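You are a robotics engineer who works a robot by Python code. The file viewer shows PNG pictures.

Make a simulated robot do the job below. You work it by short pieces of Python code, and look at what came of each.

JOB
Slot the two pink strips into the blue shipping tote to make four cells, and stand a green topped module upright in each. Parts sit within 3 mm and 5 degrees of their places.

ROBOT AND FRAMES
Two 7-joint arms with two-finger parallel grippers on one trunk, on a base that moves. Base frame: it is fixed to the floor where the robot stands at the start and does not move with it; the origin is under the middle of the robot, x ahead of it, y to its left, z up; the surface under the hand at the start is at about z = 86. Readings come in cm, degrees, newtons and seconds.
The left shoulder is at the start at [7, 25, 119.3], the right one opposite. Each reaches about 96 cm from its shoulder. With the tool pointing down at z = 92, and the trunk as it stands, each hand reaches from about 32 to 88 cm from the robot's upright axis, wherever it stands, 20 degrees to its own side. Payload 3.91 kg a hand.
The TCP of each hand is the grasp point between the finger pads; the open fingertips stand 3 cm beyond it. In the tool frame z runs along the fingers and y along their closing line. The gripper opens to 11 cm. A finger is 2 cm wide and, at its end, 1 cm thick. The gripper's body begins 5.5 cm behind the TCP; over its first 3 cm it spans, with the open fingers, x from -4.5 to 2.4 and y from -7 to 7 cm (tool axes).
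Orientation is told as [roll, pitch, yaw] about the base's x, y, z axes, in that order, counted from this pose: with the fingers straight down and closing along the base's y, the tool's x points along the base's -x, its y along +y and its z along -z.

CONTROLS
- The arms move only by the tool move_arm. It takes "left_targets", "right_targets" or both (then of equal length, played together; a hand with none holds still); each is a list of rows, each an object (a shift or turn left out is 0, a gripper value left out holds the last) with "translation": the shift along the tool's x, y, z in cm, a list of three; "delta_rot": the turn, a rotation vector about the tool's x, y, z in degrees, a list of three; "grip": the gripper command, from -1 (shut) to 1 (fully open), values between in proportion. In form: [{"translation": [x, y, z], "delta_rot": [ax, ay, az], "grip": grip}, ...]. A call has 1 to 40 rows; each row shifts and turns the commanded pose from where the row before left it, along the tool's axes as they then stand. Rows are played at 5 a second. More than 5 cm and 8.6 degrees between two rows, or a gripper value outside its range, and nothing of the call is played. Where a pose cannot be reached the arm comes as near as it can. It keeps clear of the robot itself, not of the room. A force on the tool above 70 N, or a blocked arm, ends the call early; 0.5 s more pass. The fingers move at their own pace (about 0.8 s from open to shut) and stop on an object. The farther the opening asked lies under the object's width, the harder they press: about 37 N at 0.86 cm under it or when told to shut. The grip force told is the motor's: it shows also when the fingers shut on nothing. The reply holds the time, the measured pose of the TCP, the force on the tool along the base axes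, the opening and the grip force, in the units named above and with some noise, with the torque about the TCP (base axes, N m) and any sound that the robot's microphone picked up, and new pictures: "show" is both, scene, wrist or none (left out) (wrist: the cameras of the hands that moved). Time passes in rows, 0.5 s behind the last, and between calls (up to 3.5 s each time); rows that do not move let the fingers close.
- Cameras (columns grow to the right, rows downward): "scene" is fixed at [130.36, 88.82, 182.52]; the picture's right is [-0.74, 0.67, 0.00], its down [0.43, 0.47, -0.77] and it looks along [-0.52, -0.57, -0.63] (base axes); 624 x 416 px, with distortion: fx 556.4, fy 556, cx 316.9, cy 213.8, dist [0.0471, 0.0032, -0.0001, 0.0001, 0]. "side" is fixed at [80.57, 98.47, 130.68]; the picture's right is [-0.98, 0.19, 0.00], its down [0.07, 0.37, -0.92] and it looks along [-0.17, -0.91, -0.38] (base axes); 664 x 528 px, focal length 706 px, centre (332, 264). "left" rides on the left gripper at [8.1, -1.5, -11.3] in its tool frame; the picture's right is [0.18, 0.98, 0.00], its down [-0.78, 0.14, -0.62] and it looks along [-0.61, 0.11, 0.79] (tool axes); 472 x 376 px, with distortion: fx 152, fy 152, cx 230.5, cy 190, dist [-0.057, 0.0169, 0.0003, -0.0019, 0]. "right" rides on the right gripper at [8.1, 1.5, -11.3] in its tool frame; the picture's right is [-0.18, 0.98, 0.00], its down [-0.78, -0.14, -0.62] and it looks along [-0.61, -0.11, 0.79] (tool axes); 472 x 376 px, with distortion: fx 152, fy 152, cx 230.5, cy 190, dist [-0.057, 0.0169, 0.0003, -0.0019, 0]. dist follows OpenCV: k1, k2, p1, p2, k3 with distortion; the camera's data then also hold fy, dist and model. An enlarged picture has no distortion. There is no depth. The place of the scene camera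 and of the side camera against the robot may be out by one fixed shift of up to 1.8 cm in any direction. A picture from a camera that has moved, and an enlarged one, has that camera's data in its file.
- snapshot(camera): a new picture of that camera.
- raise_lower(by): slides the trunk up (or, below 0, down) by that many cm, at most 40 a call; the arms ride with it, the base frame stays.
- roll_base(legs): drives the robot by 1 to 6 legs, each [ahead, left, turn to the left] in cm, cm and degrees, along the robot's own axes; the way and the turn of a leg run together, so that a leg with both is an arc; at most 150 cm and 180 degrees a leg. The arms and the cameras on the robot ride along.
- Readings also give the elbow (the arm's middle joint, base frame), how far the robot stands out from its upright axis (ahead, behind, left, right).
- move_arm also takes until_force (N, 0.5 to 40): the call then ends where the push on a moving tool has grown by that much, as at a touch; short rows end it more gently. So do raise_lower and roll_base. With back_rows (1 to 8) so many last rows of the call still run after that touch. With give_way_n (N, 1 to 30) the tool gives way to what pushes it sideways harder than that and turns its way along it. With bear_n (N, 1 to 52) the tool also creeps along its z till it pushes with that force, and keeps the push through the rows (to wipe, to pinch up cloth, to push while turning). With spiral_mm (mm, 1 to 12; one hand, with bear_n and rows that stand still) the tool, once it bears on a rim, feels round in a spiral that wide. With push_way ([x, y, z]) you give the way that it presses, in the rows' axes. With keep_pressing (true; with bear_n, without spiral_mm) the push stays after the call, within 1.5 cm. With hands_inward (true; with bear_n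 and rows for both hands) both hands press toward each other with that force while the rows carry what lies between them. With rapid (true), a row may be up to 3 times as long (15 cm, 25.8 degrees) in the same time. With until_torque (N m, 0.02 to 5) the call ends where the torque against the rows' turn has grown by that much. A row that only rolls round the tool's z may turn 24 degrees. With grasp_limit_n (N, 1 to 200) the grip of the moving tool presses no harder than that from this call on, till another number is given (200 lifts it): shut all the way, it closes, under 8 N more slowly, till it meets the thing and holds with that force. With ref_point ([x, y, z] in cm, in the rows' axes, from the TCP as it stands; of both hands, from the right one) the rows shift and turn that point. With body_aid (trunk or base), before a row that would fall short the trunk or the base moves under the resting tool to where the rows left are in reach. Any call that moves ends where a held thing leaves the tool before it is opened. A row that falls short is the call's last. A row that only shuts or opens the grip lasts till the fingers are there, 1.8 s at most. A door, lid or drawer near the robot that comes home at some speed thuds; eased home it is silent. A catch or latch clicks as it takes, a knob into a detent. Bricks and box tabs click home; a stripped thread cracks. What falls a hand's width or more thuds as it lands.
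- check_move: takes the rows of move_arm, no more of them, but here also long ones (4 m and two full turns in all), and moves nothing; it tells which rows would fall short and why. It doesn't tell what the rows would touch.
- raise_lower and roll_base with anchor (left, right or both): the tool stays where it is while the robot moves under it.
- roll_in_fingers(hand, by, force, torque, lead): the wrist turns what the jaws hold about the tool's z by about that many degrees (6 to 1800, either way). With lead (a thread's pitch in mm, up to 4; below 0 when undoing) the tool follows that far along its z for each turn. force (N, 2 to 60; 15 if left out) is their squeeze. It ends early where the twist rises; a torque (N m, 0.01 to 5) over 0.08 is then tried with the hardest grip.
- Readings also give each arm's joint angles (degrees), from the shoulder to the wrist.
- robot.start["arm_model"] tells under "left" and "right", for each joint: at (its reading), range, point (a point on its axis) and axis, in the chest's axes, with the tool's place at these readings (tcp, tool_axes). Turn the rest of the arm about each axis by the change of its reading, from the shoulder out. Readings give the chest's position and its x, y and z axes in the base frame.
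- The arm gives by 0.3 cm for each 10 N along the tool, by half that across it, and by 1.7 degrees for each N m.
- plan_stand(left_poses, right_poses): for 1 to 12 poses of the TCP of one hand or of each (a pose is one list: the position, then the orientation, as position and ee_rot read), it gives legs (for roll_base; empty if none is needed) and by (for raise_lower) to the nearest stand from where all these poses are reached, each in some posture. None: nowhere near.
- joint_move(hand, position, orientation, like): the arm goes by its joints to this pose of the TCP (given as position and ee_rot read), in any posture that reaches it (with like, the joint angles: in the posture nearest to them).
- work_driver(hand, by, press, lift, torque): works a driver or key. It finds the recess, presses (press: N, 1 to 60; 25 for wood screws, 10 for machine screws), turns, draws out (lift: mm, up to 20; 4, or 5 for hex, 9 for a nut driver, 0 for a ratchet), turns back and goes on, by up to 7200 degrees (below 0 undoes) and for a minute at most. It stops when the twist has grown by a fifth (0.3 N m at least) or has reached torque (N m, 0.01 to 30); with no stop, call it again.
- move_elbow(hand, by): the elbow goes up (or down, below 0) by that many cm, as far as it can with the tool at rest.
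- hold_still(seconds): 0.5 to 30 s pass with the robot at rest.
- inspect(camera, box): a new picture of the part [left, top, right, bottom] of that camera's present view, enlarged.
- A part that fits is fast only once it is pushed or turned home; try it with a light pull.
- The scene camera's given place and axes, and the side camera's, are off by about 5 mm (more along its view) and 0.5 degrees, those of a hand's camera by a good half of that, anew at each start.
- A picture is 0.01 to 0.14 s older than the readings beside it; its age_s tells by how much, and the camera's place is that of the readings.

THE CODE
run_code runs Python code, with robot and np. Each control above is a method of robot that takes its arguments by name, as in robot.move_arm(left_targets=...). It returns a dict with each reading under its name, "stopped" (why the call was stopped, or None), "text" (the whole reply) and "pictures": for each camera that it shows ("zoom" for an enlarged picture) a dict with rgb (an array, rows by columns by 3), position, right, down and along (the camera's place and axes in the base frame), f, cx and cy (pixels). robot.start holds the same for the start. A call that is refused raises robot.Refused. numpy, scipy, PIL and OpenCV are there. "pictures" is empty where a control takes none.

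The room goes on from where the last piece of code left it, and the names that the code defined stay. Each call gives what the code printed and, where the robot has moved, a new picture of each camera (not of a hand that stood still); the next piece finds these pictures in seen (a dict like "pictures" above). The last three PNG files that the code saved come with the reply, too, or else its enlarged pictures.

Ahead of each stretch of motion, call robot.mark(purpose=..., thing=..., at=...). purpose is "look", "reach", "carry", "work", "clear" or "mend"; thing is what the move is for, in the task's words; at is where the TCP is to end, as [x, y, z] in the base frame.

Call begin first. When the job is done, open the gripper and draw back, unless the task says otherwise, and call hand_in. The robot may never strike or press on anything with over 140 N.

Request:
begin()

```text
The code runs in /workdir/runs/start0.
time: 0.0
left_position: [64.55, 27.65, 112.42]
left_ee_rot: [0.0, 0.1, 0.0]
left_contact_force: [-0.1, -0.5, 0.0]
left_moment: [0.03, -0.03, 0.03]
left_finger_gap: 11.01
left_grip_force: 0.1
left_joint angles: [88.4, 42.5, -68.7, 87.6, -92.3, 110.0, -135.5]
left_elbow: [37.48, 50.42, 119.21]
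right_position: [67.39, -24.74, 114.77]
right_ee_rot: [0.1, 0.0, 0.1]
right_contact_force: [0.1, 0.3, 0.2]
right_moment: [-0.01, 0.0, 0.04]
right_finger_gap: 11.02
right_grip_force: 0.0
right_joint angles: [90.7, 35.9, -68.5, 80.0, -93.6, 111.5, -136.5]
right_elbow: [40.71, -46.92, 120.4]
trunk travel left (down, up): [-62.8, 31.2]
robot x, y, heading: [-0.08, -0.01, -0.0]
stands out: [73.1, 29.0, 59.0, 55.4]
chest position: [0.53, -0.0, 119.31]
chest axes: [[1.0, 0.0, -0.0046], [0.0, 1.0, -0.0001], [0.0046, 0.0001, 1.0]]
at 0 s; pictures: scene, right, left, side
```

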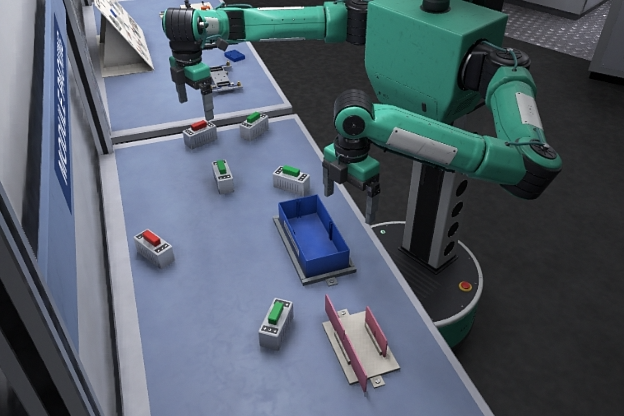

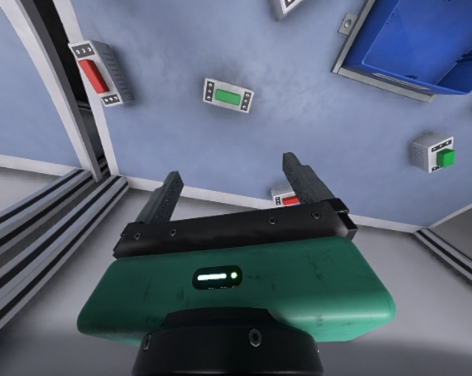

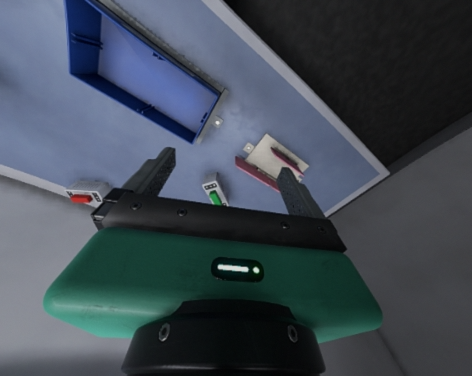

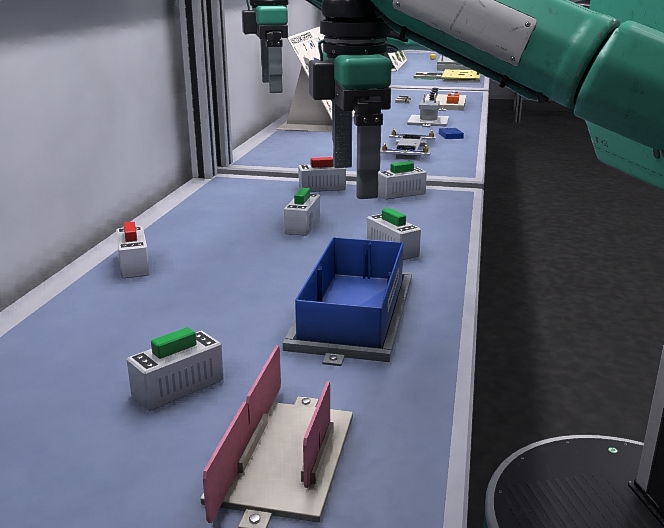

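```python
import pickle
print(robot.start.keys())
for k,v in robot.start['pictures'].items():
    print(k,{a:b for a,b in v.items() if a!='rgb'})
print(robot.start['arm_model'])
a=robot.inspect(camera='side',box=[180,330,380,528])
b=robot.inspect(camera='side',box=[265,220,430,375])
c=robot.inspect(camera='scene',box=[305,280,415,400])
for z in (a,b,c):
    print(z['text']); print({a:b for a,b in z['pictures']['zoom'].items() if a!='rgb'}, z['pictures']['zoom']['rgb'].shape)
```

```text
dict_keys(['stopped', 'text', 'time', 'left_position', 'left_ee_rot', 'left_contact_force', 'left_moment', 'left_finger_gap', 'left_grip_force', 'left_joint angles', 'left_elbow', 'right_position', 'right_ee_rot', 'right_contact_force', 'right_moment', 'right_finger_gap', 'right_grip_force', 'right_joint angles', 'right_elbow', 'trunk travel left (down, up)', 'robot x, y, heading', 'stands out', 'chest position', 'chest axes', 'pictures', 'arm_model'])
scene {'position': array([130.36,  88.82, 182.52]), 'right': array([-0.7383,  0.6745,  0.    ]), 'down': array([ 0.428 ,  0.4685, -0.7729]), 'along': array([-0.5213, -0.5706, -0.6345]), 'f': 556.4, 'cx': 316.9, 'cy': 213.8, 'fy': 556.0, 'dist': array([ 0.0471,  0.0032, -0.0001,  0.0001,  0.    ]), 'model': 'radial', 'age_s': 0.078}
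right {'position': array([ 59.32, -23.11, 126.01]), 'right': array([ 0.1791,  0.9839, -0.001 ]), 'down': array([ 0.7765, -0.1408,  0.6141]), 'along': array([ 0.604 , -0.1108, -0.7892]), 'f': 152.0, 'cx': 230.5, 'cy': 190.0, 'fy': 152.0, 'dist': array([-0.057 ,  0.0169,  0.0003, -0.0019,  0.    ]), 'model': 'radial', 'age_s': 0.04}
left {'position': array([ 56.55,  26.25, 123.82]), 'right': array([-1.784e-01,  9.840e-01,  8.000e-04]), 'down': array([0.7759, 0.1401, 0.6151]), 'along': array([ 0.6052,  0.1103, -0.7884]), 'f': 152.0, 'cx': 230.5, 'cy': 190.0, 'fy': 152.0, 'dist': array([-0.057 ,  0.0169,  0.0003, -0.0019,  0.    ]), 'model': 'radial', 'age_s': 0.031}
side {'position': array([ 80.57,  98.47, 130.68]), 'right': array([-0.9825,  0.1862,  0.    ]), 'down': array([ 0.071 ,  0.3749, -0.9244]), 'along': array([-0.1721, -0.9082, -0.3815]), 'f': 706.0, 'cx': 332.0, 'cy': 264.0, 'age_s': 0.093}
{'left': {'at': [88.39, 42.46, -68.66, 87.59, -92.31, 110.03, -135.54], 'range': [[-66.0, 170.0], [-23.0, 147.0], [-147.0, 147.0], [2.0, 144.0], [-164.0, 164.0], [-115.0, 115.0], [-172.0, 172.0]], 'point': [[6.45, 17.42, 0.07], [6.45, 24.98, 0.07], [15.3, 33.08, -0.14], [37.23, 50.61, 0.08], [46.55, 44.23, 4.13], [63.35, 27.67, 12.88], [63.4, 27.67, 7.38]], 'axis': [[0.0, -1.0, -0.0001], [0.0235, -0.0001, 0.9997], [-0.7375, -0.6751, 0.0172], [0.2237, -0.2683, -0.937], [-0.6677, 0.6582, -0.3479], [0.7005, 0.7137, 0.0058], [-0.0081, -0.0002, 1.0]], 'slides': [False, False, False, False, False, False, False], 'tcp': [63.51, 27.67, -6.12], 'tool_axes': [[-1.0, 0.0001, -0.0081], [0.0001, 1.0, 0.0002], [0.0081, 0.0002, -1.0]]}, 'right': {'at': [90.68, 35.95, -68.5, 80.02, -93.56, 111.5, -136.52], 'range': [[-66.0, 170.0], [-23.0, 147.0], [-147.0, 147.0], [2.0, 144.0], [-164.0, 164.0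], [-115.0, 115.0], [-172.0, 172.0]], 'point': [[6.45, -17.46, 0.06], [6.45, -25.02, 0.06], [16.17, -32.06, 0.22], [39.91, -46.99, 1.34], [49.28, -40.83, 5.64], [66.19, -24.73, 15.0], [66.24, -24.73, 9.5]], 'axis': [[0.0, -1.0, -0.0001], [0.0164, 0.0001, -0.9999], [0.8095, -0.587, 0.0132], [-0.2304, -0.2968, 0.9267], [0.6722, 0.6401, 0.3721], [-0.6879, 0.7257, -0.0057], [0.0082, 0.0, -1.0]], 'slides': [False, False, False, False, False, False, False], 'tcp': [66.35, -24.73, -4.0], 'tool_axes': [[-1.0, 0.0002, -0.0082], [0.0002, 1.0, 0.0], [0.0082, 0.0, -1.0]]}}
2.67 times; it has an f, cx and cy of its own
{'position': array([ 80.57,  98.47, 130.68]), 'right': array([-0.9825,  0.1862,  0.    ]), 'down': array([ 0.071 ,  0.3749, -0.9244]), 'along': array([-0.1721, -0.9082, -0.3815]), 'f': 1882.6, 'cx': 470.7, 'cy': -176.0, 'age_s': 0.093} (528, 664, 3)
3.41 times; it has an f, cx and cy of its own
{'position': array([ 80.57,  98.47, 130.68]), 'right': array([-0.9825,  0.1862,  0.    ]), 'down': array([ 0.071 ,  0.3749, -0.9244]), 'along': array([-0.1721, -0.9082, -0.3815]), 'f': 2404.8, 'cx': 279.2, 'cy': 149.9, 'age_s': 0.093} (528, 664, 3)
3.47 times; it has an f, cx and cy of its own
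{'position': array([130.36,  88.82, 182.52]), 'right': array([-0.7383,  0.6745,  0.    ]), 'down': array([ 0.428 ,  0.4685, -0.7729]), 'along': array([-0.5213, -0.5706, -0.6345]), 'f': 1931.0, 'cx': 162.7, 'cy': -229.6, 'age_s': 0.078} (414, 624, 3)
at 0 s; pictures: 002_zoom.png, 003_zoom.png, 004_zoom.png
```

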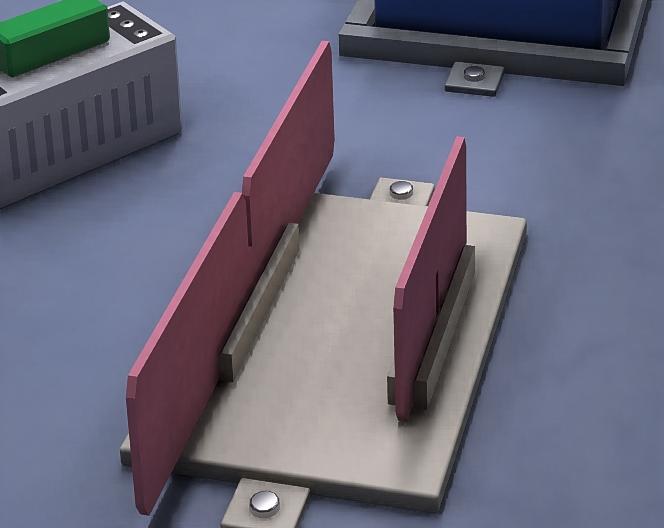

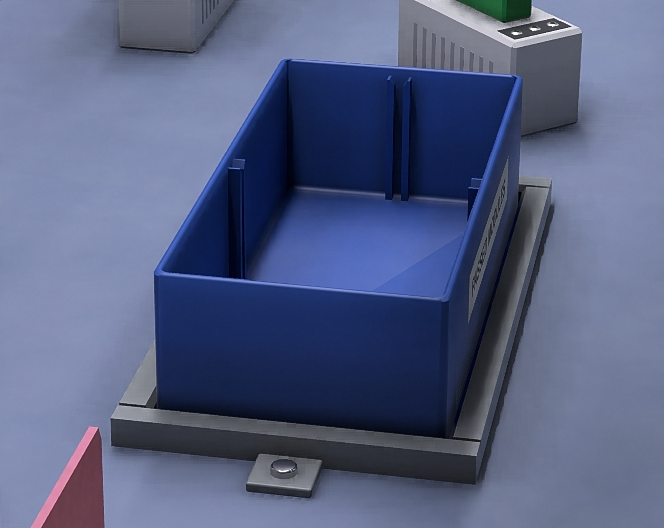

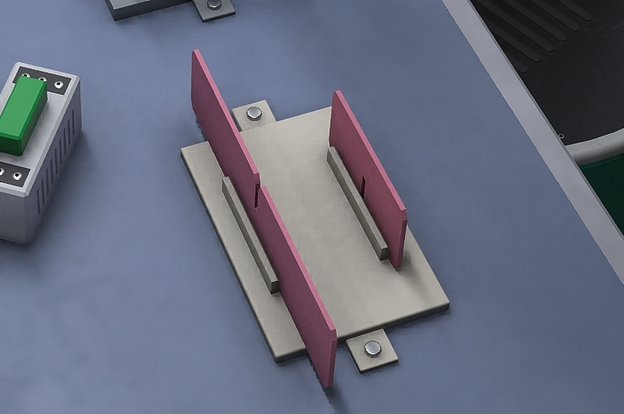

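```python
import cv2
from PIL import Image
from scipy.spatial.transform import Rotation as Rot
from scipy.optimize import least_squares
Z={}
def zoom(name,cam,box):
    z=robot.inspect(camera=cam,box=box)
    p=z['pictures']['zoom']; p['cam']=cam; Z[name]=p
    print(name,z['text'][:12],p['rgb'].shape,p['f'],p['cx'],p['cy'])
    return p
def ray(p,uv):
    uv=np.array(uv,float)
    if 'dist' in p:
        K=np.array([[p['f'],0,p['cx']],[0,p.get('fy',p['f']),p['cy']],[0,0,1]])
        x,y=cv2.undistortPoints(uv.reshape(1,1,2),K,np.array(p['dist'],float)).ravel()
    else:
        x=(uv[0]-p['cx'])/p['f']; y=(uv[1]-p['cy'])/p.get('fy',p['f'])
    d=x*np.array(p['right'])+y*np.array(p['down'])+np.array(p['along'])
    return np.array(p['position'],float), d/np.linalg.norm(d)
def proj(p,X):
    X=np.atleast_2d(np.array(X,float))-p['position']
    x=X@p['right']/(X@p['along']); y=X@p['down']/(X@p['along'])
    if 'dist' in p:
        k1,k2,p1,p2,k3=p['dist']; r2=x*x+y*y; s=1+k1*r2+k2*r2**2+k3*r2**3
        x,y=x*s+2*p1*x*y+p2*(r2+2*x*x), y*s+p1*(r2+2*y*y)+2*p2*x*y
    return np.stack([p['f']*x+p['cx'],p.get('fy',p['f'])*y+p['cy']],1)
def onz(p,uv,z):
    o,d=ray(p,uv); return o+d*(z-o[2])/d[2]
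def tri(obs):
    A=np.zeros((3,3));b=np.zeros(3);rs=[ray(p,uv) for p,uv in obs]
    for o,d in rs:
        M=np.eye(3)-np.outer(d,d);A+=M;b+=M@o
    X=np.linalg.solve(A,b)
    return X,[np.linalg.norm(np.cross(X-o,d)) for o,d in rs]
np.set_printoptions(precision=2,suppress=True,linewidth=160)
Z['side_rack']=a['pictures']['zoom'];Z['side_tote']=b['pictures']['zoom'];Z['scene_rack']=c['pictures']['zoom']
zoom('scene_tote','scene',[265,185,365,295])
zoom('left_tote','left',[55,0,240,150])
zoom('right_tote','right',[325,0,472,115])
```

```text
scene_tote 3.76 times;  (414, 624, 3) 2094.0 319.1 108.4
left_tote 2.36 times;  (376, 472, 3) 358.1 439.0 471.0
right_tote 3.08 times;  (376, 472, 3) 467.7 -298.3 614.1
at 0 s; pictures: 005_zoom.png, 006_zoom.png, 007_zoom.png
```

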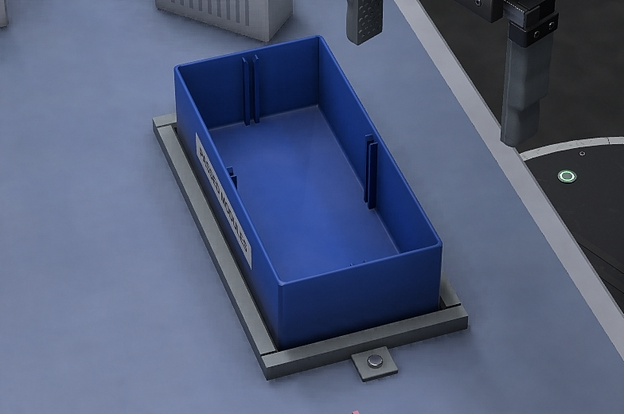

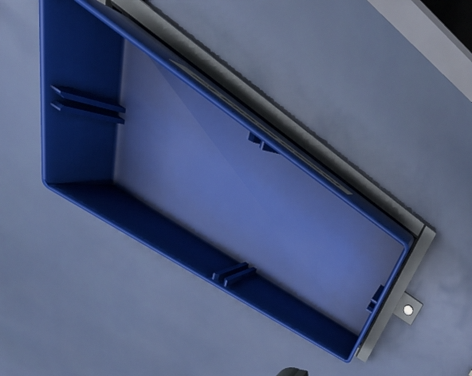

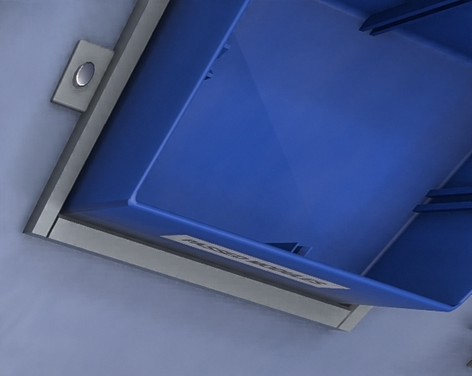

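```python
P={
'T++':[('side_tote',(156,271)),('scene_tote',(280,286)),('left_tote',(349,363)),('right_tote',(455,311))],
'T-+':[('side_tote',(447,300)),('scene_tote',(442,243)),('left_tote',(414,238))],
'T--':[('side_tote',(520,77)),('scene_tote',(321,35))],
'T+-':[('side_tote',(284,59)),('scene_tote',(175,66)),('left_tote',(43,184)),('right_tote',(129,205))],
'bolt':[('side_tote',(283,466)),('scene_tote',(375,360)),('left_tote',(408,310))],
'La':[('side_rack',(326,42)),('scene_rack',(196,50))],
'Lb':[('side_rack',(132,378)),('scene_rack',(333,329))],
'Sa':[('side_rack',(460,138)),('scene_rack',(338,91))],
'Sb':[('side_rack',(400,290)),('scene_rack',(404,209))],
'rb1':[('side_rack',(401,187)),('scene_rack',(254,112))],
'rb2':[('side_rack',(264,501)),('scene_rack',(373,348))],
}
for k,v in P.items():
    X,r=tri([(Z[n],uv) for n,uv in v]);print(k,X,np.array(r))
    if len(v)>2: print('    ',tri([(Z[n],uv) for n,uv in v[:2]]))
zoom('left_rack','left',[225,120,325,200])
zoom('side_mod1','side',[120,315,235,415])
zoom('scene_mod1','scene',[240,287,315,357])
```

```text
T++ [70.1  20.07 93.22] [0.19 0.54 0.68 0.04]
     (array([70.15, 19.36, 93.03]), [np.float64(0.025147397911727407), np.float64(0.025147397911731085)])
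T-+ [60.14 24.3  93.37] [0.33 0.75 0.97]
     (array([60.12, 23.25, 92.87]), [np.float64(0.10860363333870184), np.float64(0.10860363333871215)])
T-- [51.49  2.61 93.14] [0.1 0.1]
T+- [61.38 -0.68 93.27] [0.22 0.63 0.86 0.13]
     (array([61.32, -1.55, 93.17]), [np.float64(0.11281410214283448), np.float64(0.11281410214283766)])
bolt [66.25 24.5  87.41] [0.18 0.53 0.6 ]
     (array([66.18, 23.71, 86.97]), [np.float64(0.11661413929236132), np.float64(0.11661413929235949)])
La [73.58 29.7  92.55] [0.11 0.11]
Lb [81.94 49.49 92.36] [0.19 0.19]
Sa [69.44 37.95 92.49] [0.11 0.11]
Sb [73.05 46.63 92.35] [0.16 0.16]
rb1 [70.92 32.39 86.89] [0.12 0.12]
rb2 [78.08 49.41 86.71] [0.15 0.15]
left_rack 4.56 times;  (376, 472, 3) 692.5 25.5 329.8
side_mod1 5.28 times;  (528, 664, 3) 3727.5 1147.8 -269.3
scene_mod1 5.94 times;  (414, 624, 3) 3302.5 545.4 -434.4
at 0 s; pictures: 008_zoom.png, 009_zoom.png, 010_zoom.png
```

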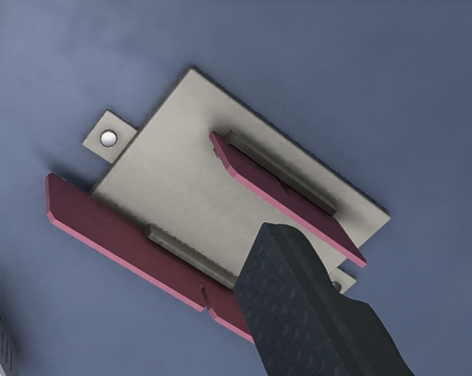

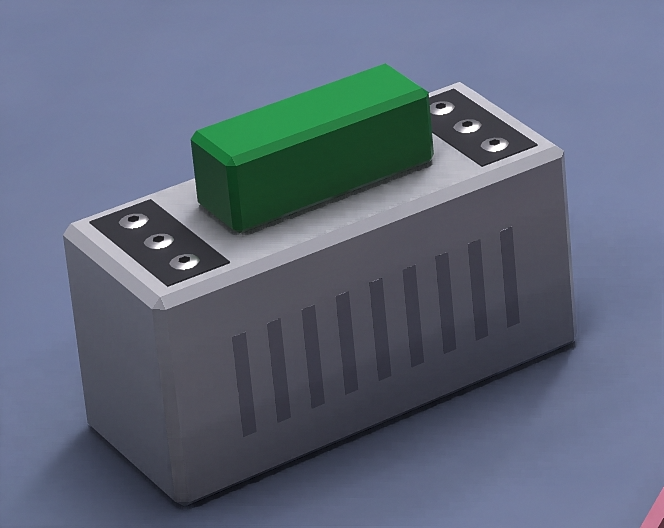

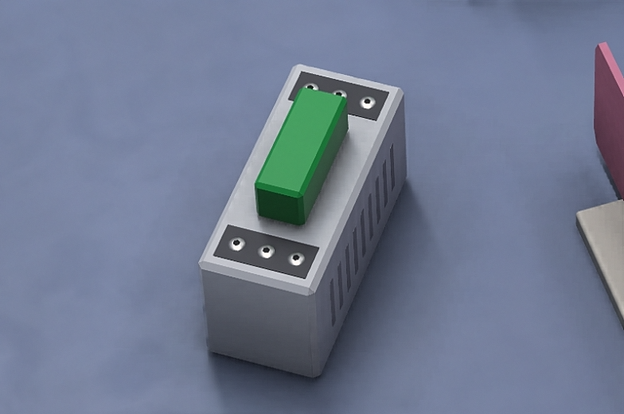

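```python
zoom('side_mod2','side',[345,150,455,262])
zoom('side_mod3','side',[260,145,370,240])
zoom('scene_mod23','scene',[205,145,317,210])
```

```text
side_mod2 4.71 times;  (528, 664, 3) 3328.1 11.4 537.4
side_mod3 5.56 times;  (528, 664, 3) 3923.7 426.5 661.4
scene_mod23 5.58 times;  (414, 624, 3) 3106.0 623.4 409.5
at 0 s; pictures: 011_zoom.png, 012_zoom.png, 013_zoom.png
```

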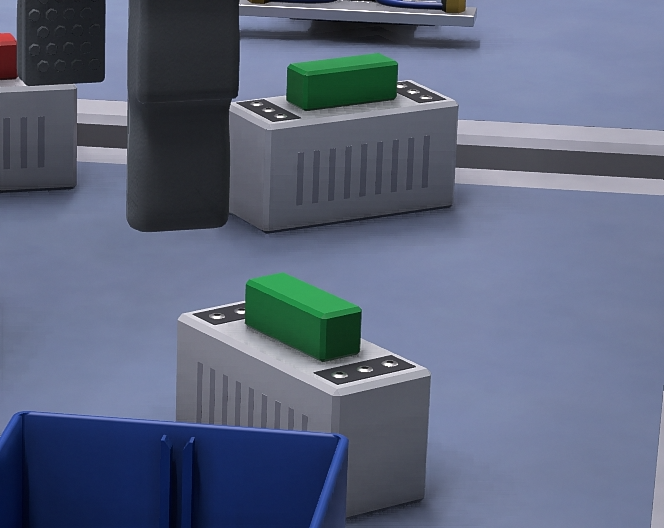

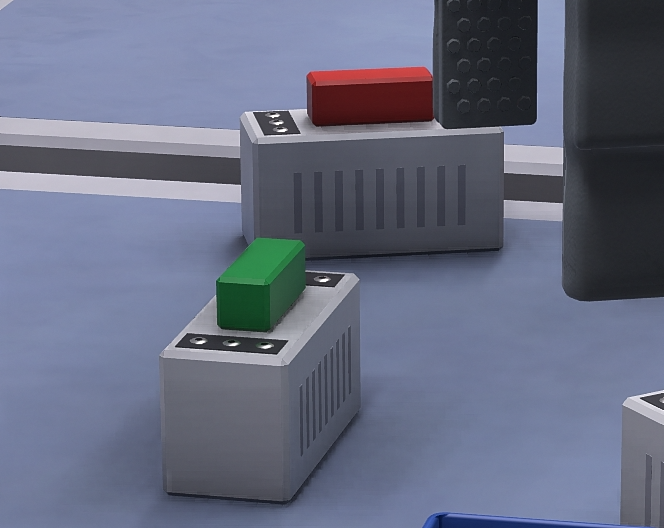

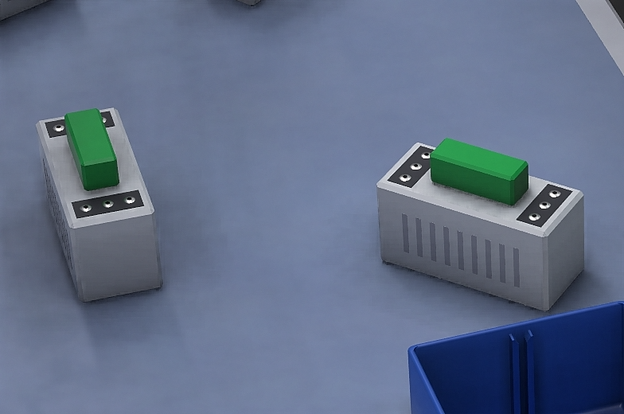

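```python
zoom('scene_mod4','scene',[175,100,279,169])
zoom('right_mod3','right',[190,62,270,126])
zoom('right_red','right',[55,35,145,112])
```

```text
scene_mod4 6.00 times;  (414, 624, 3) 3337.9 849.5 681.8
right_mod3 5.50 times;  (376, 472, 3) 836.4 237.3 731.8
right_red 4.57 times;  (376, 472, 3) 694.7 854.4 742.7
at 0 s; pictures: 014_zoom.png, 015_zoom.png, 016_zoom.png
```

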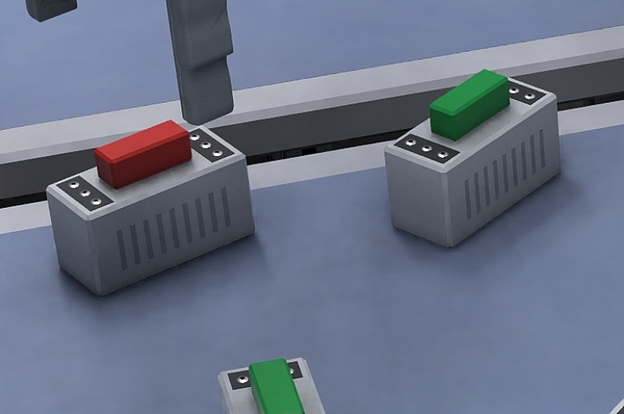

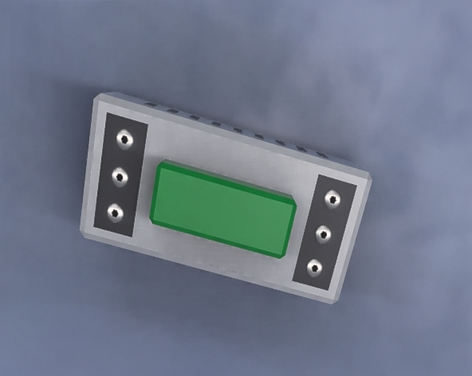

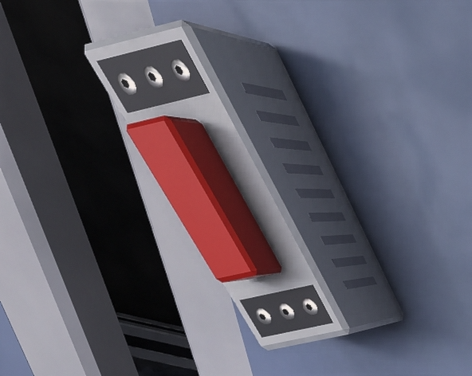

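```python
zoom('side_lg','side',[290,70,420,205])
zoom('scene_lg','scene',[305,145,400,230])
zoom('scene_rg','scene',[150,50,240,125])
```

```text
side_lg 3.91 times;  (528, 664, 3) 2761.1 242.0 758.8
scene_lg 4.87 times;  (414, 624, 3) 2709.0 138.8 335.0
scene_rg 5.54 times;  (414, 624, 3) 3081.2 983.4 903.2
at 0 s; pictures: 017_zoom.png, 018_zoom.png, 019_zoom.png
```

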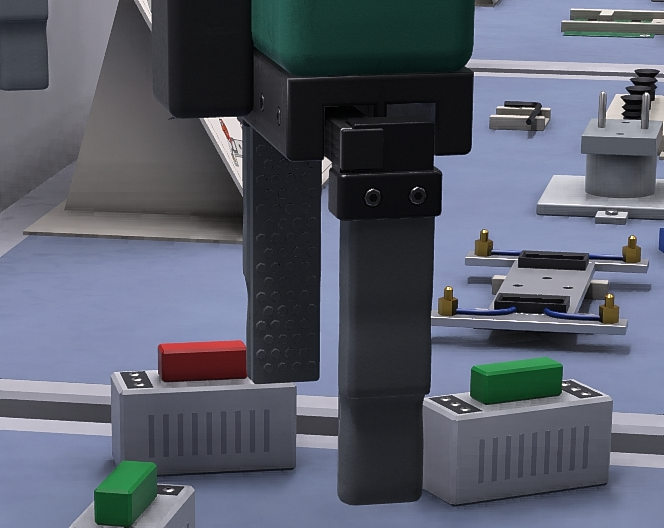

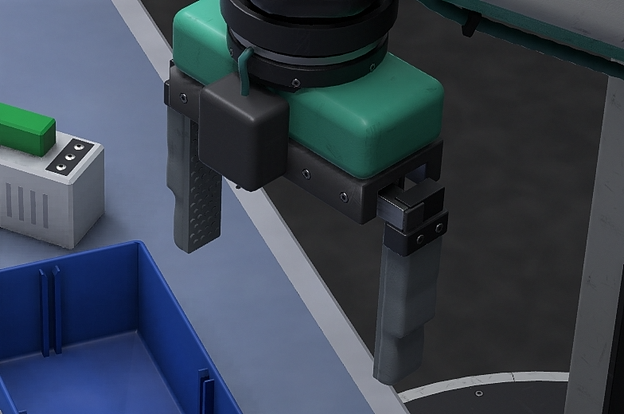

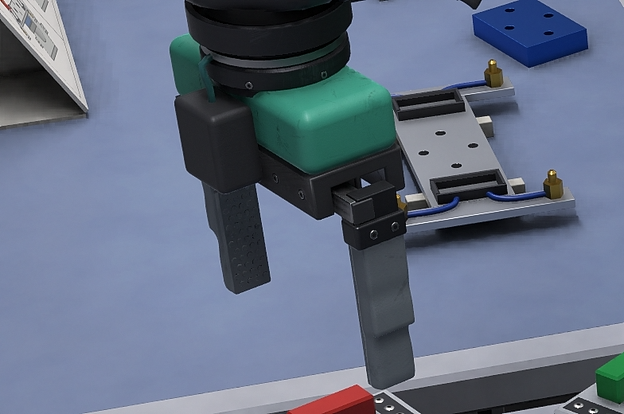

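```python
zoom('right_mod1','right',[400,125,470,181])
zoom('left_mod1','left',[178,158,256,220])
zoom('left_red2','left',[55,165,125,221])
```

```text
right_mod1 6.35 times;  (376, 472, 3) 965.8 -1125.6 436.6
left_mod1 6.01 times;  (376, 472, 3) 913.1 317.6 194.2
left_red2 6.27 times;  (376, 472, 3) 953.6 1147.4 168.8
at 0 s; pictures: 020_zoom.png, 021_zoom.png, 022_zoom.png
```

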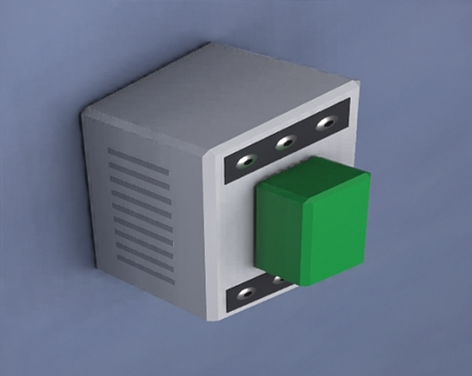

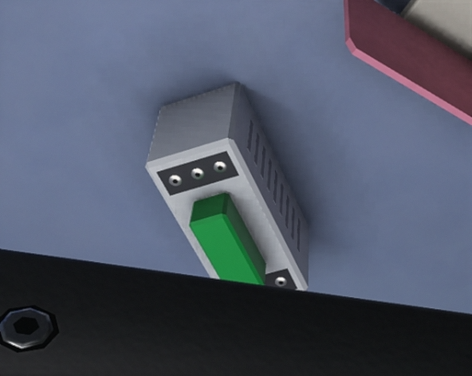

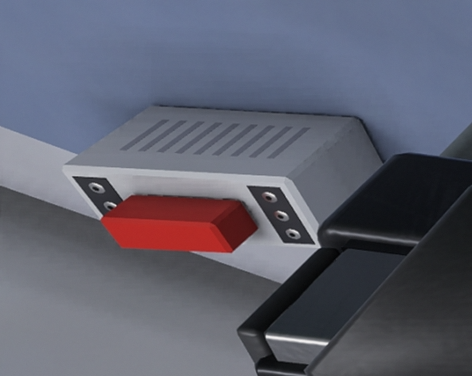

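```python
zoom('scene_red2','scene',[102,213,206,282])
zoom('side_red2','side',[78,205,188,293])
zoom('right_red2','right',[248,165,326,227])
```

```text
scene_red2 6.01 times;  (414, 624, 3) 3341.9 1285.1 4.8
side_red2 6.00 times;  (528, 664, 3) 4235.8 1526.0 354.0
right_red2 5.85 times;  (376, 472, 3) 889.9 -102.8 152.3
at 0 s; pictures: 023_zoom.png, 024_zoom.png, 025_zoom.png
```

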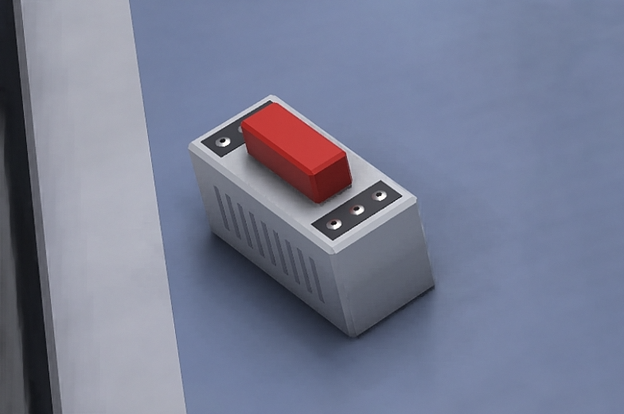

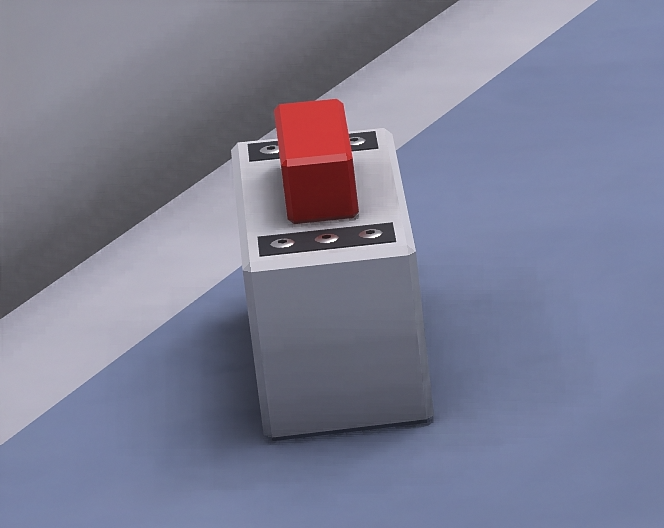

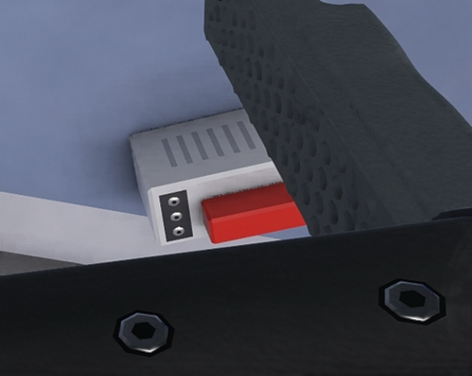

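```python
for n in ('side_rack','side_tote'): Z[n]['cam']='side'
Z['scene_rack']['cam']='scene'
def trip(n,m,s,pts,ts=(-1,0,1)): return [(n,m,s,t,uv) for t,uv in zip(ts,pts)]
SO=[]
SO+=trip('side_mod1','M1',1,[(133,219),(158,240),(184,260)])+trip('side_mod1','M1',-1,[(441,105),(467,125),(494,143)])
SO+=trip('scene_mod1','M1',1,[(237,242),(267,250),(297,257)])+trip('scene_mod1','M1',-1,[(368,101)],(1,))
SO+=trip('right_mod1','M1',-1,[(247,161),(287,142),(328,123)])+trip('right_mod1','M1',1,[(247,293)])
SO+=trip('left_mod1','M1',-1,[(175,180),(197,173),(220,166)])+trip('left_mod1','M1',1,[(281,282)],(1,))
SO+=trip('scene_red2','R2',1,[(334,222),(357,208),(380,195)])+trip('scene_red2','R2',-1,[(223,141)])
SO+=trip('side_red2','R2',1,[(282,242),(326,237),(371,232)])+trip('side_red2','R2',-1,[(270,148),(355,140)],(-1,1))
SO+=trip('left_red2','R2',1,[(293,234),(281,216),(269,197)])+trip('left_red2','R2',-1,[(96,188)],(1,))
SO+=trip('right_red2','R2',-1,[(179,231),(176,217),(174,202)])
SO+=trip('scene_mod23','M3',1,[(86,208),(108,204),(130,199)])+trip('scene_mod23','M3',-1,[(59,127)])
SO+=trip('side_mod3','M3',1,[(199,340),(232,342),(265,345)])+trip('side_mod3','M3',-1,[(322,278)],(1,))
SO+=trip('right_mod3','M3',1,[(314,268),(323,234),(332,200)])+trip('right_mod3','M3',-1,[(114,213),(119,177),(124,139)])
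SO+=trip('scene_mod23','M2',1,[(535,216),(545,205),(555,193)])+trip('scene_mod23','M2',-1,[(405,177),(416,166),(426,155)])
SO+=trip('side_mod2','M2',1,[(340,374),(365,368),(390,362)])+trip('side_mod2','M2',-1,[(216,315),(241,310)])
SO+=trip('scene_mod4','M4',1,[(411,142),(427,148),(443,154)])+trip('scene_mod4','M4',-1,[(514,90),(530,95)],(0,1))
SO+=trip('side_mod2','M4',1,[(257,103),(269,109),(281,115)])+trip('side_mod2','M4',-1,[(402,85),(413,91),(425,97)])
SO+=trip('scene_mod4','R1',1,[(74,184),(85,193),(96,201)])+trip('scene_mod4','R1',-1,[(195,136),(206,144),(217,153)])
SO+=trip('side_mod3','R1',1,[(273,114),(277,122),(280,129)])
SO+=trip('right_red','R1',-1,[(126,84),(152,77),(179,70)])+trip('right_red','R1',1,[(263,317),(286,312),(309,307)])
FP={'bolt':P['bolt'],'rb1':P['rb1']+[('left_rack',(108,138))],'rb2':P['rb2']}
lp=np.array(robot.start['left_position']);rp=np.array(robot.start['right_position'])
KP=[('side_lg',lp+[0,-5.5,-3],(284,382)),('side_lg',lp+[0,6.4,-2.95],(380,504)),('scene_lg',lp+[0,-5.5,-3],(205,245)),('scene_lg',lp+[0,6.4,-2.95],(403,377)),
    ('scene_rg',rp+[0,-5.5,-3],(254,288)),('scene_rg',rp+[0,6.4,-2.95],(397,385))]
cams=['scene','side','left','right']
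def corr(p,C):
    c=C[p['cam']]; Rm=np.stack([p['right'],p['down'],p['along']],1)
    u_,_,vt=np.linalg.svd(Rm);Rm=u_@vt
    q=dict(p); R2=Rm@Rot.from_rotvec(np.radians(c[3:6])).as_matrix()
    q['position']=p['position']+Rm@c[:3]+(C['shift'] if p['cam'] in('scene','side') else 0)
    q['right'],q['down'],q['along']=R2.T
    return q
class Pack:
    def __init__(s,d): s.k=list(d); s.n=[len(np.atleast_1d(d[k])) for k in s.k]; s.x0=np.concatenate([np.atleast_1d(np.array(d[k],float)) for k in s.k])
    def un(s,x):
        o={};i=0
        for k,n in zip(s.k,s.n): o[k]=x[i:i+n];i+=n
        return o
V={c:np.zeros(6) for c in cams};V['shift']=[0,1.2,0]
V.update(M1=[87,34,40],R2=[95,0,95],M3=[69,-22,70],M2=[55,-10,115],M4=[50,-36,20],R1=[65,-43,5],scr=[3.3,1,91])
for k,v in FP.items(): V[k]=tri([(Z[n],uv) for n,uv in v])[0]
def uv_(a): a=np.radians(a); return np.array([np.cos(a),np.sin(a),0]),np.array([-np.sin(a),np.cos(a),0])
def res_base(V,Q):
    r=[]
    for n,m,s,t,uv in SO:
        u,v=uv_(V[m][2]); X=np.array([V[m][0],V[m][1],V['scr'][2]])+s*V['scr'][0]*u+t*V['scr'][1]*v
        r+=list((proj(Q[n],X)[0]-uv-0.5)/1.0)
    for k,v in FP.items():
        for n,uv in v: r+=list((proj(Q[n],V[k])[0]-uv-0.5)/1.5)
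    for n,X,uv in KP: r+=list((proj(Q[n],X)[0]-uv-0.5)/4)
    for c in cams:
        s=1 if c in('scene','side') else .6
        r+=list(V[c][:3]/(np.array([.3,.3,.5])*s))+list(V[c][3:]/(.35*s))
    r+=list(V['shift']/1.0)
    return r
pk=Pack(V)
def f(x):
    V=pk.un(x);Q={n:corr(p,V) for n,p in Z.items()};return np.array(res_base(V,Q))
s=least_squares(f,pk.x0);V=pk.un(s.x);SD=pk.un(np.sqrt(np.diag(np.linalg.inv(s.jac.T@s.jac))))
for k in V: print(k,V[k],SD[k])
print(np.std(s.fun[:2*len(SO)]),np.abs(s.fun[:2*len(SO)]).max(),s.fun[2*len(SO):])
Q={n:corr(p,V) for n,p in Z.items()}
for k,v in P.items():
    X,r=tri([(Q[n],uv) for n,uv in v]);print(k,X,np.array(r))
```

```text
scene [ 0.06  0.05 -0.16 -0.23  0.11 -0.11] [0.24 0.22 0.34 0.06 0.1  0.08]
side [ 0.    0.    0.13 -0.27  0.09  0.12] [0.23 0.23 0.33 0.03 0.09 0.05]
left [ 0.09  0.07  0.13 -0.02  0.03 -0.33] [0.12 0.13 0.13 0.16 0.13 0.09]
right [-0.13 -0.17 -0.01  0.1  -0.17  0.1 ] [0.14 0.11 0.1  0.11 0.08 0.08]
shift [-0.02  0.58 -0.19] [0.3  0.35 0.28]
M1 [84.84 27.38 30.55] [0.1  0.12 0.17]
R2 [ 92.19 -10.88  96.62] [0.11 0.13 0.18]
M3 [ 62.45 -24.41  66.  ] [0.1  0.14 0.18]
M2 [ 49.16  -9.7  111.14] [0.1  0.12 0.28]
M4 [ 38.77 -40.53  13.62] [0.16 0.18 0.35]
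R1 [ 54.59 -47.89  -1.08] [0.14 0.19 0.25]
scr [ 3.71  1.11 91.04] [0.01 0.01 0.09]
bolt [66.25 24.99 86.62] [0.09 0.15 0.13]
rb1 [70.98 33.66 86.62] [0.09 0.14 0.12]
rb2 [78.14 50.62 86.57] [0.11 0.19 0.16]
0.3539113437994214 1.2038104978229285 [ 0.01 -0.02  0.17  0.08 -0.26  0.12 -0.09  0.02  0.16 -0.06 -0.07 -0.02 -0.1   0.14  0.06 -0.3   0.15  0.88  0.03  0.12  0.06  0.56 -0.02 -0.11  0.05 -0.34
 -0.12 -1.2   0.19  0.15 -0.32 -0.67  0.3  -0.31  0.01  0.    0.25 -0.76  0.25  0.34  0.48  0.4   0.42 -0.08  0.14 -1.56 -0.71 -0.96 -0.05  0.48 -0.79  0.46
 -0.02  0.58 -0.19]
T++ [70.13 20.54 92.57] [0.09 0.1  0.08 0.01]
T-+ [60.04 24.69 92.51] [0.22 0.27 0.47]
T-- [51.5   3.75 92.55] [0.03 0.03]
T+- [61.31 -0.38 92.57] [0.   0.05 0.09 0.07]
bolt [66.23 24.94 86.61] [0.03 0.03 0.05]
La [73.6  30.85 92.18] [0.01 0.01]
Lb [81.97 50.62 92.16] [0.03 0.03]
Sa [69.52 39.14 92.22] [0.01 0.01]
Sb [73.14 47.81 92.16] [0.03 0.03]
rb1 [70.99 33.59 86.6 ] [0. 0.]
rb2 [78.16 50.59 86.57] [0.01 0.01]
at 0 s; pictures: none, as the robot has not moved
```

```python
zoom('side_rib','side',[305,228,415,316])
zoom('left_ribA','left',[55,12,133,74])
zoom('left_ribB','left',[125,85,225,150])
```

```text
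side_rib 6.00 times;  (528, 664, 3) 4235.8 164.0 216.0
left_ribA 5.73 times;  (376, 472, 3) 871.4 1049.1 1069.0
left_ribB 4.54 times;  (376, 472, 3) 689.9 496.8 527.2
at 0 s; pictures: 026_zoom.png, 027_zoom.png, 028_zoom.png
```

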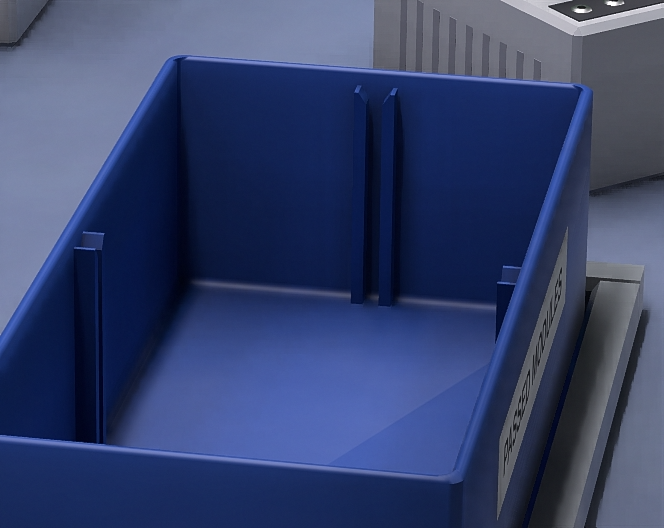

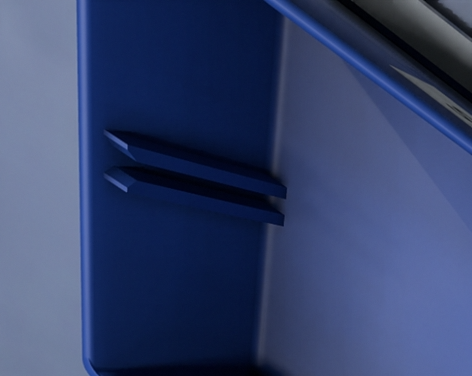

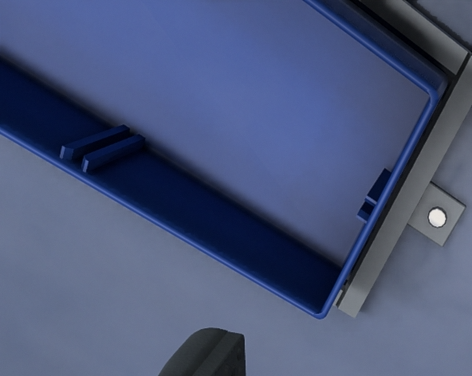

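```python
zoom('side_s1','side',[230,340,340,428])
zoom('side_s2','side',[195,440,305,528])
zoom('side_s3','side',[255,405,365,493])
```

```text
side_s1 6.00 times;  (528, 664, 3) 4235.8 614.0 -456.0
side_s2 6.00 times;  (528, 664, 3) 4235.8 824.0 -1056.0
side_s3 6.00 times;  (528, 664, 3) 4235.8 464.0 -846.0
at 0 s; pictures: 029_zoom.png, 030_zoom.png, 031_zoom.png
```

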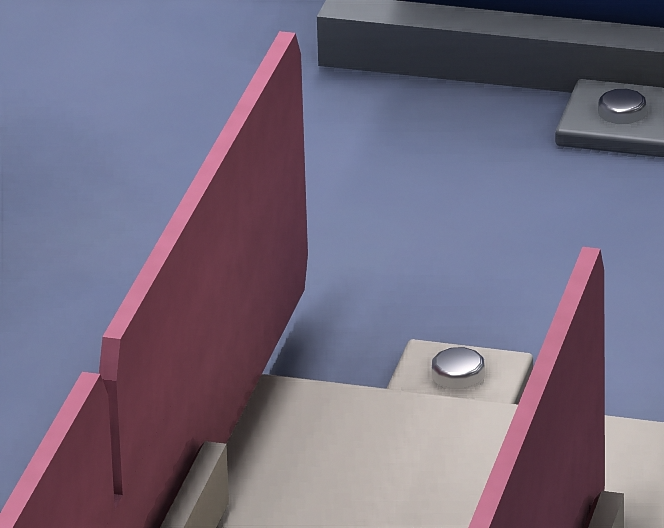

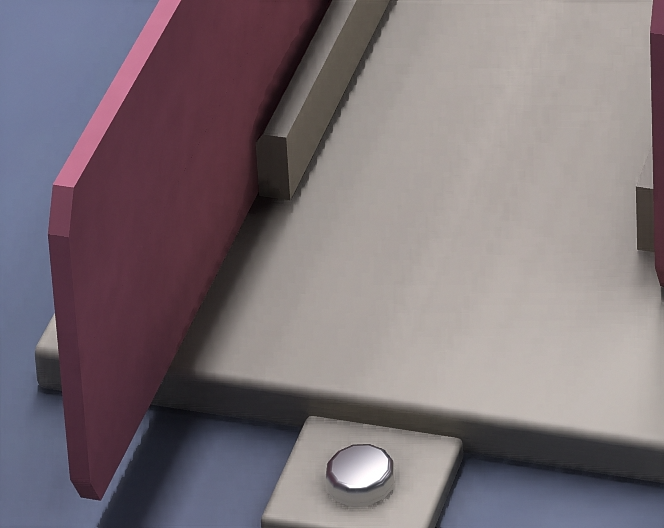

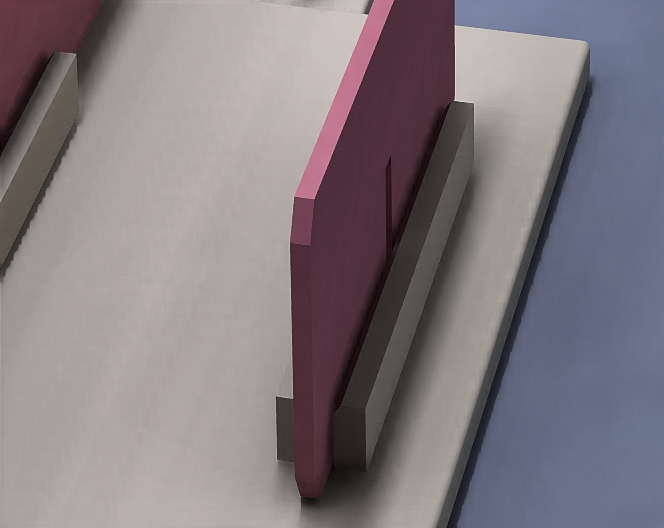

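```python
zoom('scene_t1','scene',[260,187,364,256])
zoom('scene_t2','scene',[270,220,374,289])
zoom('scene_s1','scene',[300,290,404,359])
```

```text
scene_t1 5.99 times;  (414, 624, 3) 3333.9 341.4 160.8
scene_t2 6.00 times;  (414, 624, 3) 3337.9 281.3 -37.5
scene_s1 6.01 times;  (414, 624, 3) 3344.4 101.6 -457.4
at 0 s; pictures: 032_zoom.png, 033_zoom.png, 034_zoom.png
```

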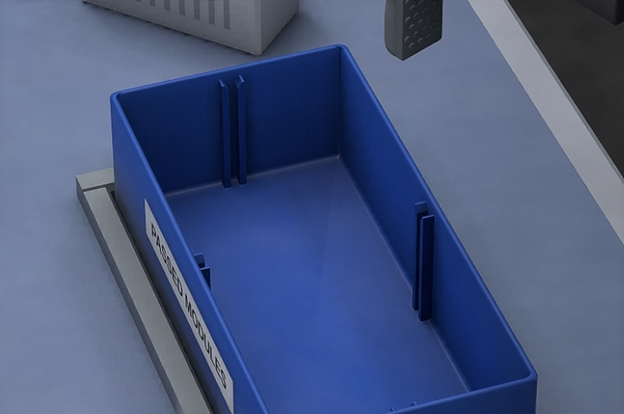

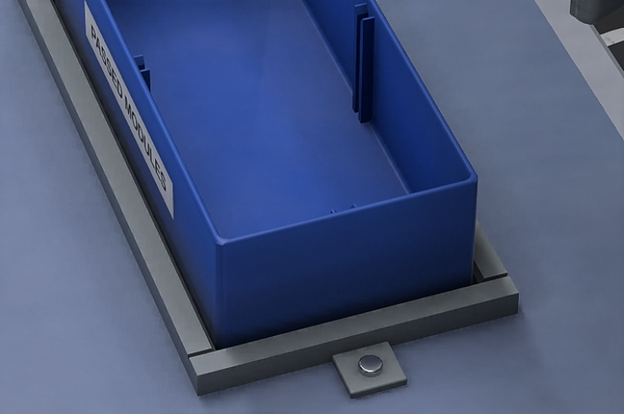

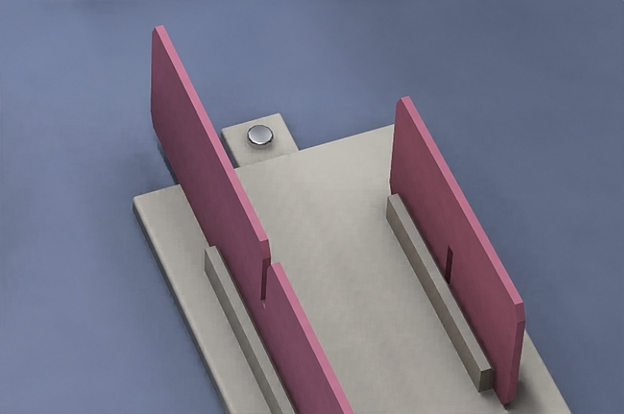

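```python
Q={n:corr(p,V) for n,p in Z.items()}
P2={
'ribA_top_+x':[('side_rib',(356,92)),('scene_t1',(223,86)),('left_ribA',(112,177))],
'ribA_top_-x':[('side_rib',(395,95)),('scene_t1',(244,81)),('left_ribA',(112,131))],
'ribA_bot_+x':[('side_rib',(357.5,303.5)),('scene_t1',(227,186)),('left_ribA',(283.5,220))],
'ribA_bot_-x':[('side_rib',(386,305.5)),('scene_t1',(243,183)),('left_ribA',(286.5,193))],
'La':[('side_s1',(288,32.5)),('scene_s1',(160,26))],
'Ln1':[('side_s1',(112,337.5)),('scene_s1',(264,240))],
'Ln2':[('side_s1',(92,373.5)),('scene_s1',(275.5,264))],
'Lb':[('side_s2',(63.5,185.5)),('scene_rack',(333,329.5))],
'Lb2':[('side_s2',(59,236)),('scene_rack',(334,340))],
'Lbot':[('side_s2',(90,498)),('scene_rack',(328,388))],
'Sa':[('side_s1',(592,248)),('scene_s1',(404.5,97.5))],
'Sb':[('side_s3',(304.5,198)),('scene_s1',(519,304))],
'Sb2':[('side_s3',(300.5,244)),('scene_s1',(520.5,321))],
'Sbot':[('side_s3',(310,497)),('scene_s1',(507,404))],
'frame++':[('side_tote',(111,417)),('scene_t2',(197,375))],
'frame++b':[('side_tote',(112,445)),('scene_t2',(198,395))],
'frame-+':[('side_tote',(477,456)),('scene_t2',(519,292))],
'frame-+b':[('side_tote',(476,484)),('scene_t2',(518,312))],
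'g1':[('side_mod1',(197,130)),('scene_mod1',(257,182))],
'g2':[('side_mod1',(232,156)),('scene_mod1',(300,191))],
'g3':[('side_mod1',(420,86)),('scene_mod1',(345,96))],
'g4':[('side_mod1',(385,64)),('scene_mod1',(305,88))],
'mb1':[('side_mod1',(184,503)),('scene_mod1',(317,377))],
'mt1':[('side_mod1',(160,297)),('scene_mod1',(311,288))],
'mt2':[('side_mod1',(73,223)),('scene_mod1',(202,262))],
'mt3':[('side_mod1',(555,146)),('scene_mod1',(399,88))],
'mt4':[('side_mod1',(461,82)),('scene_mod1',(299,65))],
}
Tc=np.array([60.8,12.15,0]);tu,tv=uv_(67.15)
W={}
for k,v in P2.items():
    X,r=tri([(Q[n],np.array(uv)+.5) for n,uv in v]);W[k]=X;print(k,X,np.array(r),' tote frame',np.array([(X-Tc)@tu,(X-Tc)@tv]))
for a_,b_ in (('La','Lb'),('Sa','Sb'),('Ln1','Ln2'),('g1','g2'),('g3','g2'),('mt1','mt2'),('mt3','mt1')):
    d=W[b_]-W[a_];print(a_,b_,np.linalg.norm(d),np.degrees(np.arctan2(d[1],d[0])),(W[a_]+W[b_])/2)
def tf(X): return np.array([(X-Tc)@tu,(X-Tc)@tv,X[2]])
print('thick',tf(onz(Q['side_s2'],(53,185),92.16))-tf(onz(Q['side_s2'],(74,187),92.16)))
for uv in [(351,303),(364,304),(380,305),(393,306)]: print(tf(onz(Q['side_rib'],uv,W['ribA_bot_+x'][2])))
for uv in [(75,248),(96,250),(83,232),(104,234),(497,282),(502,265)]: print(tf(onz(Q['side_rib'],uv,W['ribA_top_+x'][2])))
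```

```text
ribA_top_+x [56.94  1.85 92.05] [0.08 0.06 0.07]  tote frame [-10.99  -0.44]
ribA_top_-x [56.03  2.22 92.04] [0.06 0.05 0.05]  tote frame [-11.     0.54]
ribA_bot_+x [56.98  2.15 86.39] [0.03 0.09 0.08]  tote frame [-10.7   -0.36]
ribA_bot_-x [56.31  2.47 86.41] [0.04 0.08 0.07]  tote frame [-10.66   0.37]
La [73.61 30.91 92.25] [0.01 0.01]  tote frame [22.26 -4.52]
Ln1 [77.59 40.28 92.22] [0.01 0.01]  tote frame [32.44 -4.55]
Ln2 [77.99 41.25 92.21] [0.03 0.03]  tote frame [33.49 -4.54]
Lb [81.98 50.67 92.22] [0.02 0.02]  tote frame [43.72 -4.56]
Lb2 [82.08 50.89 91.56] [0.01 0.01]  tote frame [43.96 -4.57]
Lbot [82.   50.75 86.77] [0.04 0.04]  tote frame [43.8  -4.55]
Sa [69.49 39.12 92.21] [0.02 0.02]  tote frame [28.23  2.47]
Sb [73.18 47.86 92.22] [0.03 0.03]  tote frame [37.72  2.46]
Sb2 [73.28 48.08 91.58] [0.01 0.01]  tote frame [37.96  2.45]
Sbot [73.18 47.91 86.77] [0.01 0.01]  tote frame [37.76  2.47]
frame++ [71.98 21.18 87.13] [0.02 0.02]  tote frame [12.66 -6.8 ]
frame++b [71.97 21.19 85.97] [0. 0.]  tote frame [12.67 -6.78]
frame-+ [59.46 26.43 87.09] [0.01 0.01]  tote frame [12.64  6.78]
frame-+b [59.46 26.45 85.96] [0. 0.]  tote frame [12.65  6.79]
g1 [87.17 27.79 92.69] [0.03 0.03]  tote frame [ 24.65 -18.23]
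g2 [86.39 29.18 92.77] [0. 0.]  tote frame [ 25.63 -16.97]
g3 [82.54 26.98 92.87] [0.01 0.01]  tote frame [ 22.11 -14.27]
g4 [83.28 25.65 92.77] [0. 0.]  tote frame [ 21.17 -15.48]
mb1 [87.92 31.54 86.06] [0.03 0.03]  tote frame [ 28.4  -17.46]
mt1 [87.9  31.51 90.97] [0.02 0.02]  tote frame [ 28.37 -17.46]
mt2 [89.89 27.99 90.85] [0.06 0.06]  tote frame [ 25.9  -20.65]
mt3 [79.8  26.66 90.94] [0. 0.]  tote frame [ 20.75 -11.87]
mt4 [81.76 23.32 90.93] [0.02 0.02]  tote frame [ 18.43 -14.98]
La Lb 21.45675820249238 67.0429770179427 [77.79 40.79 92.23]
Sa Sb 9.490954988637544 67.1040845296192 [71.34 43.49 92.21]
Ln1 Ln2 1.044986048313982 67.27758882673241 [77.79 40.76 92.21]
g1 g2 1.6015226716170754 119.40156889593446 [86.78 28.48 92.73]
g3 g2 4.435971986562414 29.717565831655698 [84.46 28.08 92.82]
mt1 mt2 4.040336054715433 -60.5359025152461 [88.89 29.75 90.91]
mt3 mt1 9.442925592664619 30.91214497770175 [83.85 29.09 90.96]
thick [ 0.02 -0.3   0.  ]
[-10.71  -0.52  86.39]
[-10.71  -0.18  86.39]
[-10.73   0.23  86.39]
[-10.74   0.57  86.39]
[ 0.14 -5.22 92.05]
[ 0.15 -4.72 92.05]
[-0.83 -5.25 92.05]
[-0.81 -4.75 92.05]
[ 0.09  4.58 92.05]
[-0.9   4.56 92.05]
at 0 s; pictures: none, as the robot has not moved
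```

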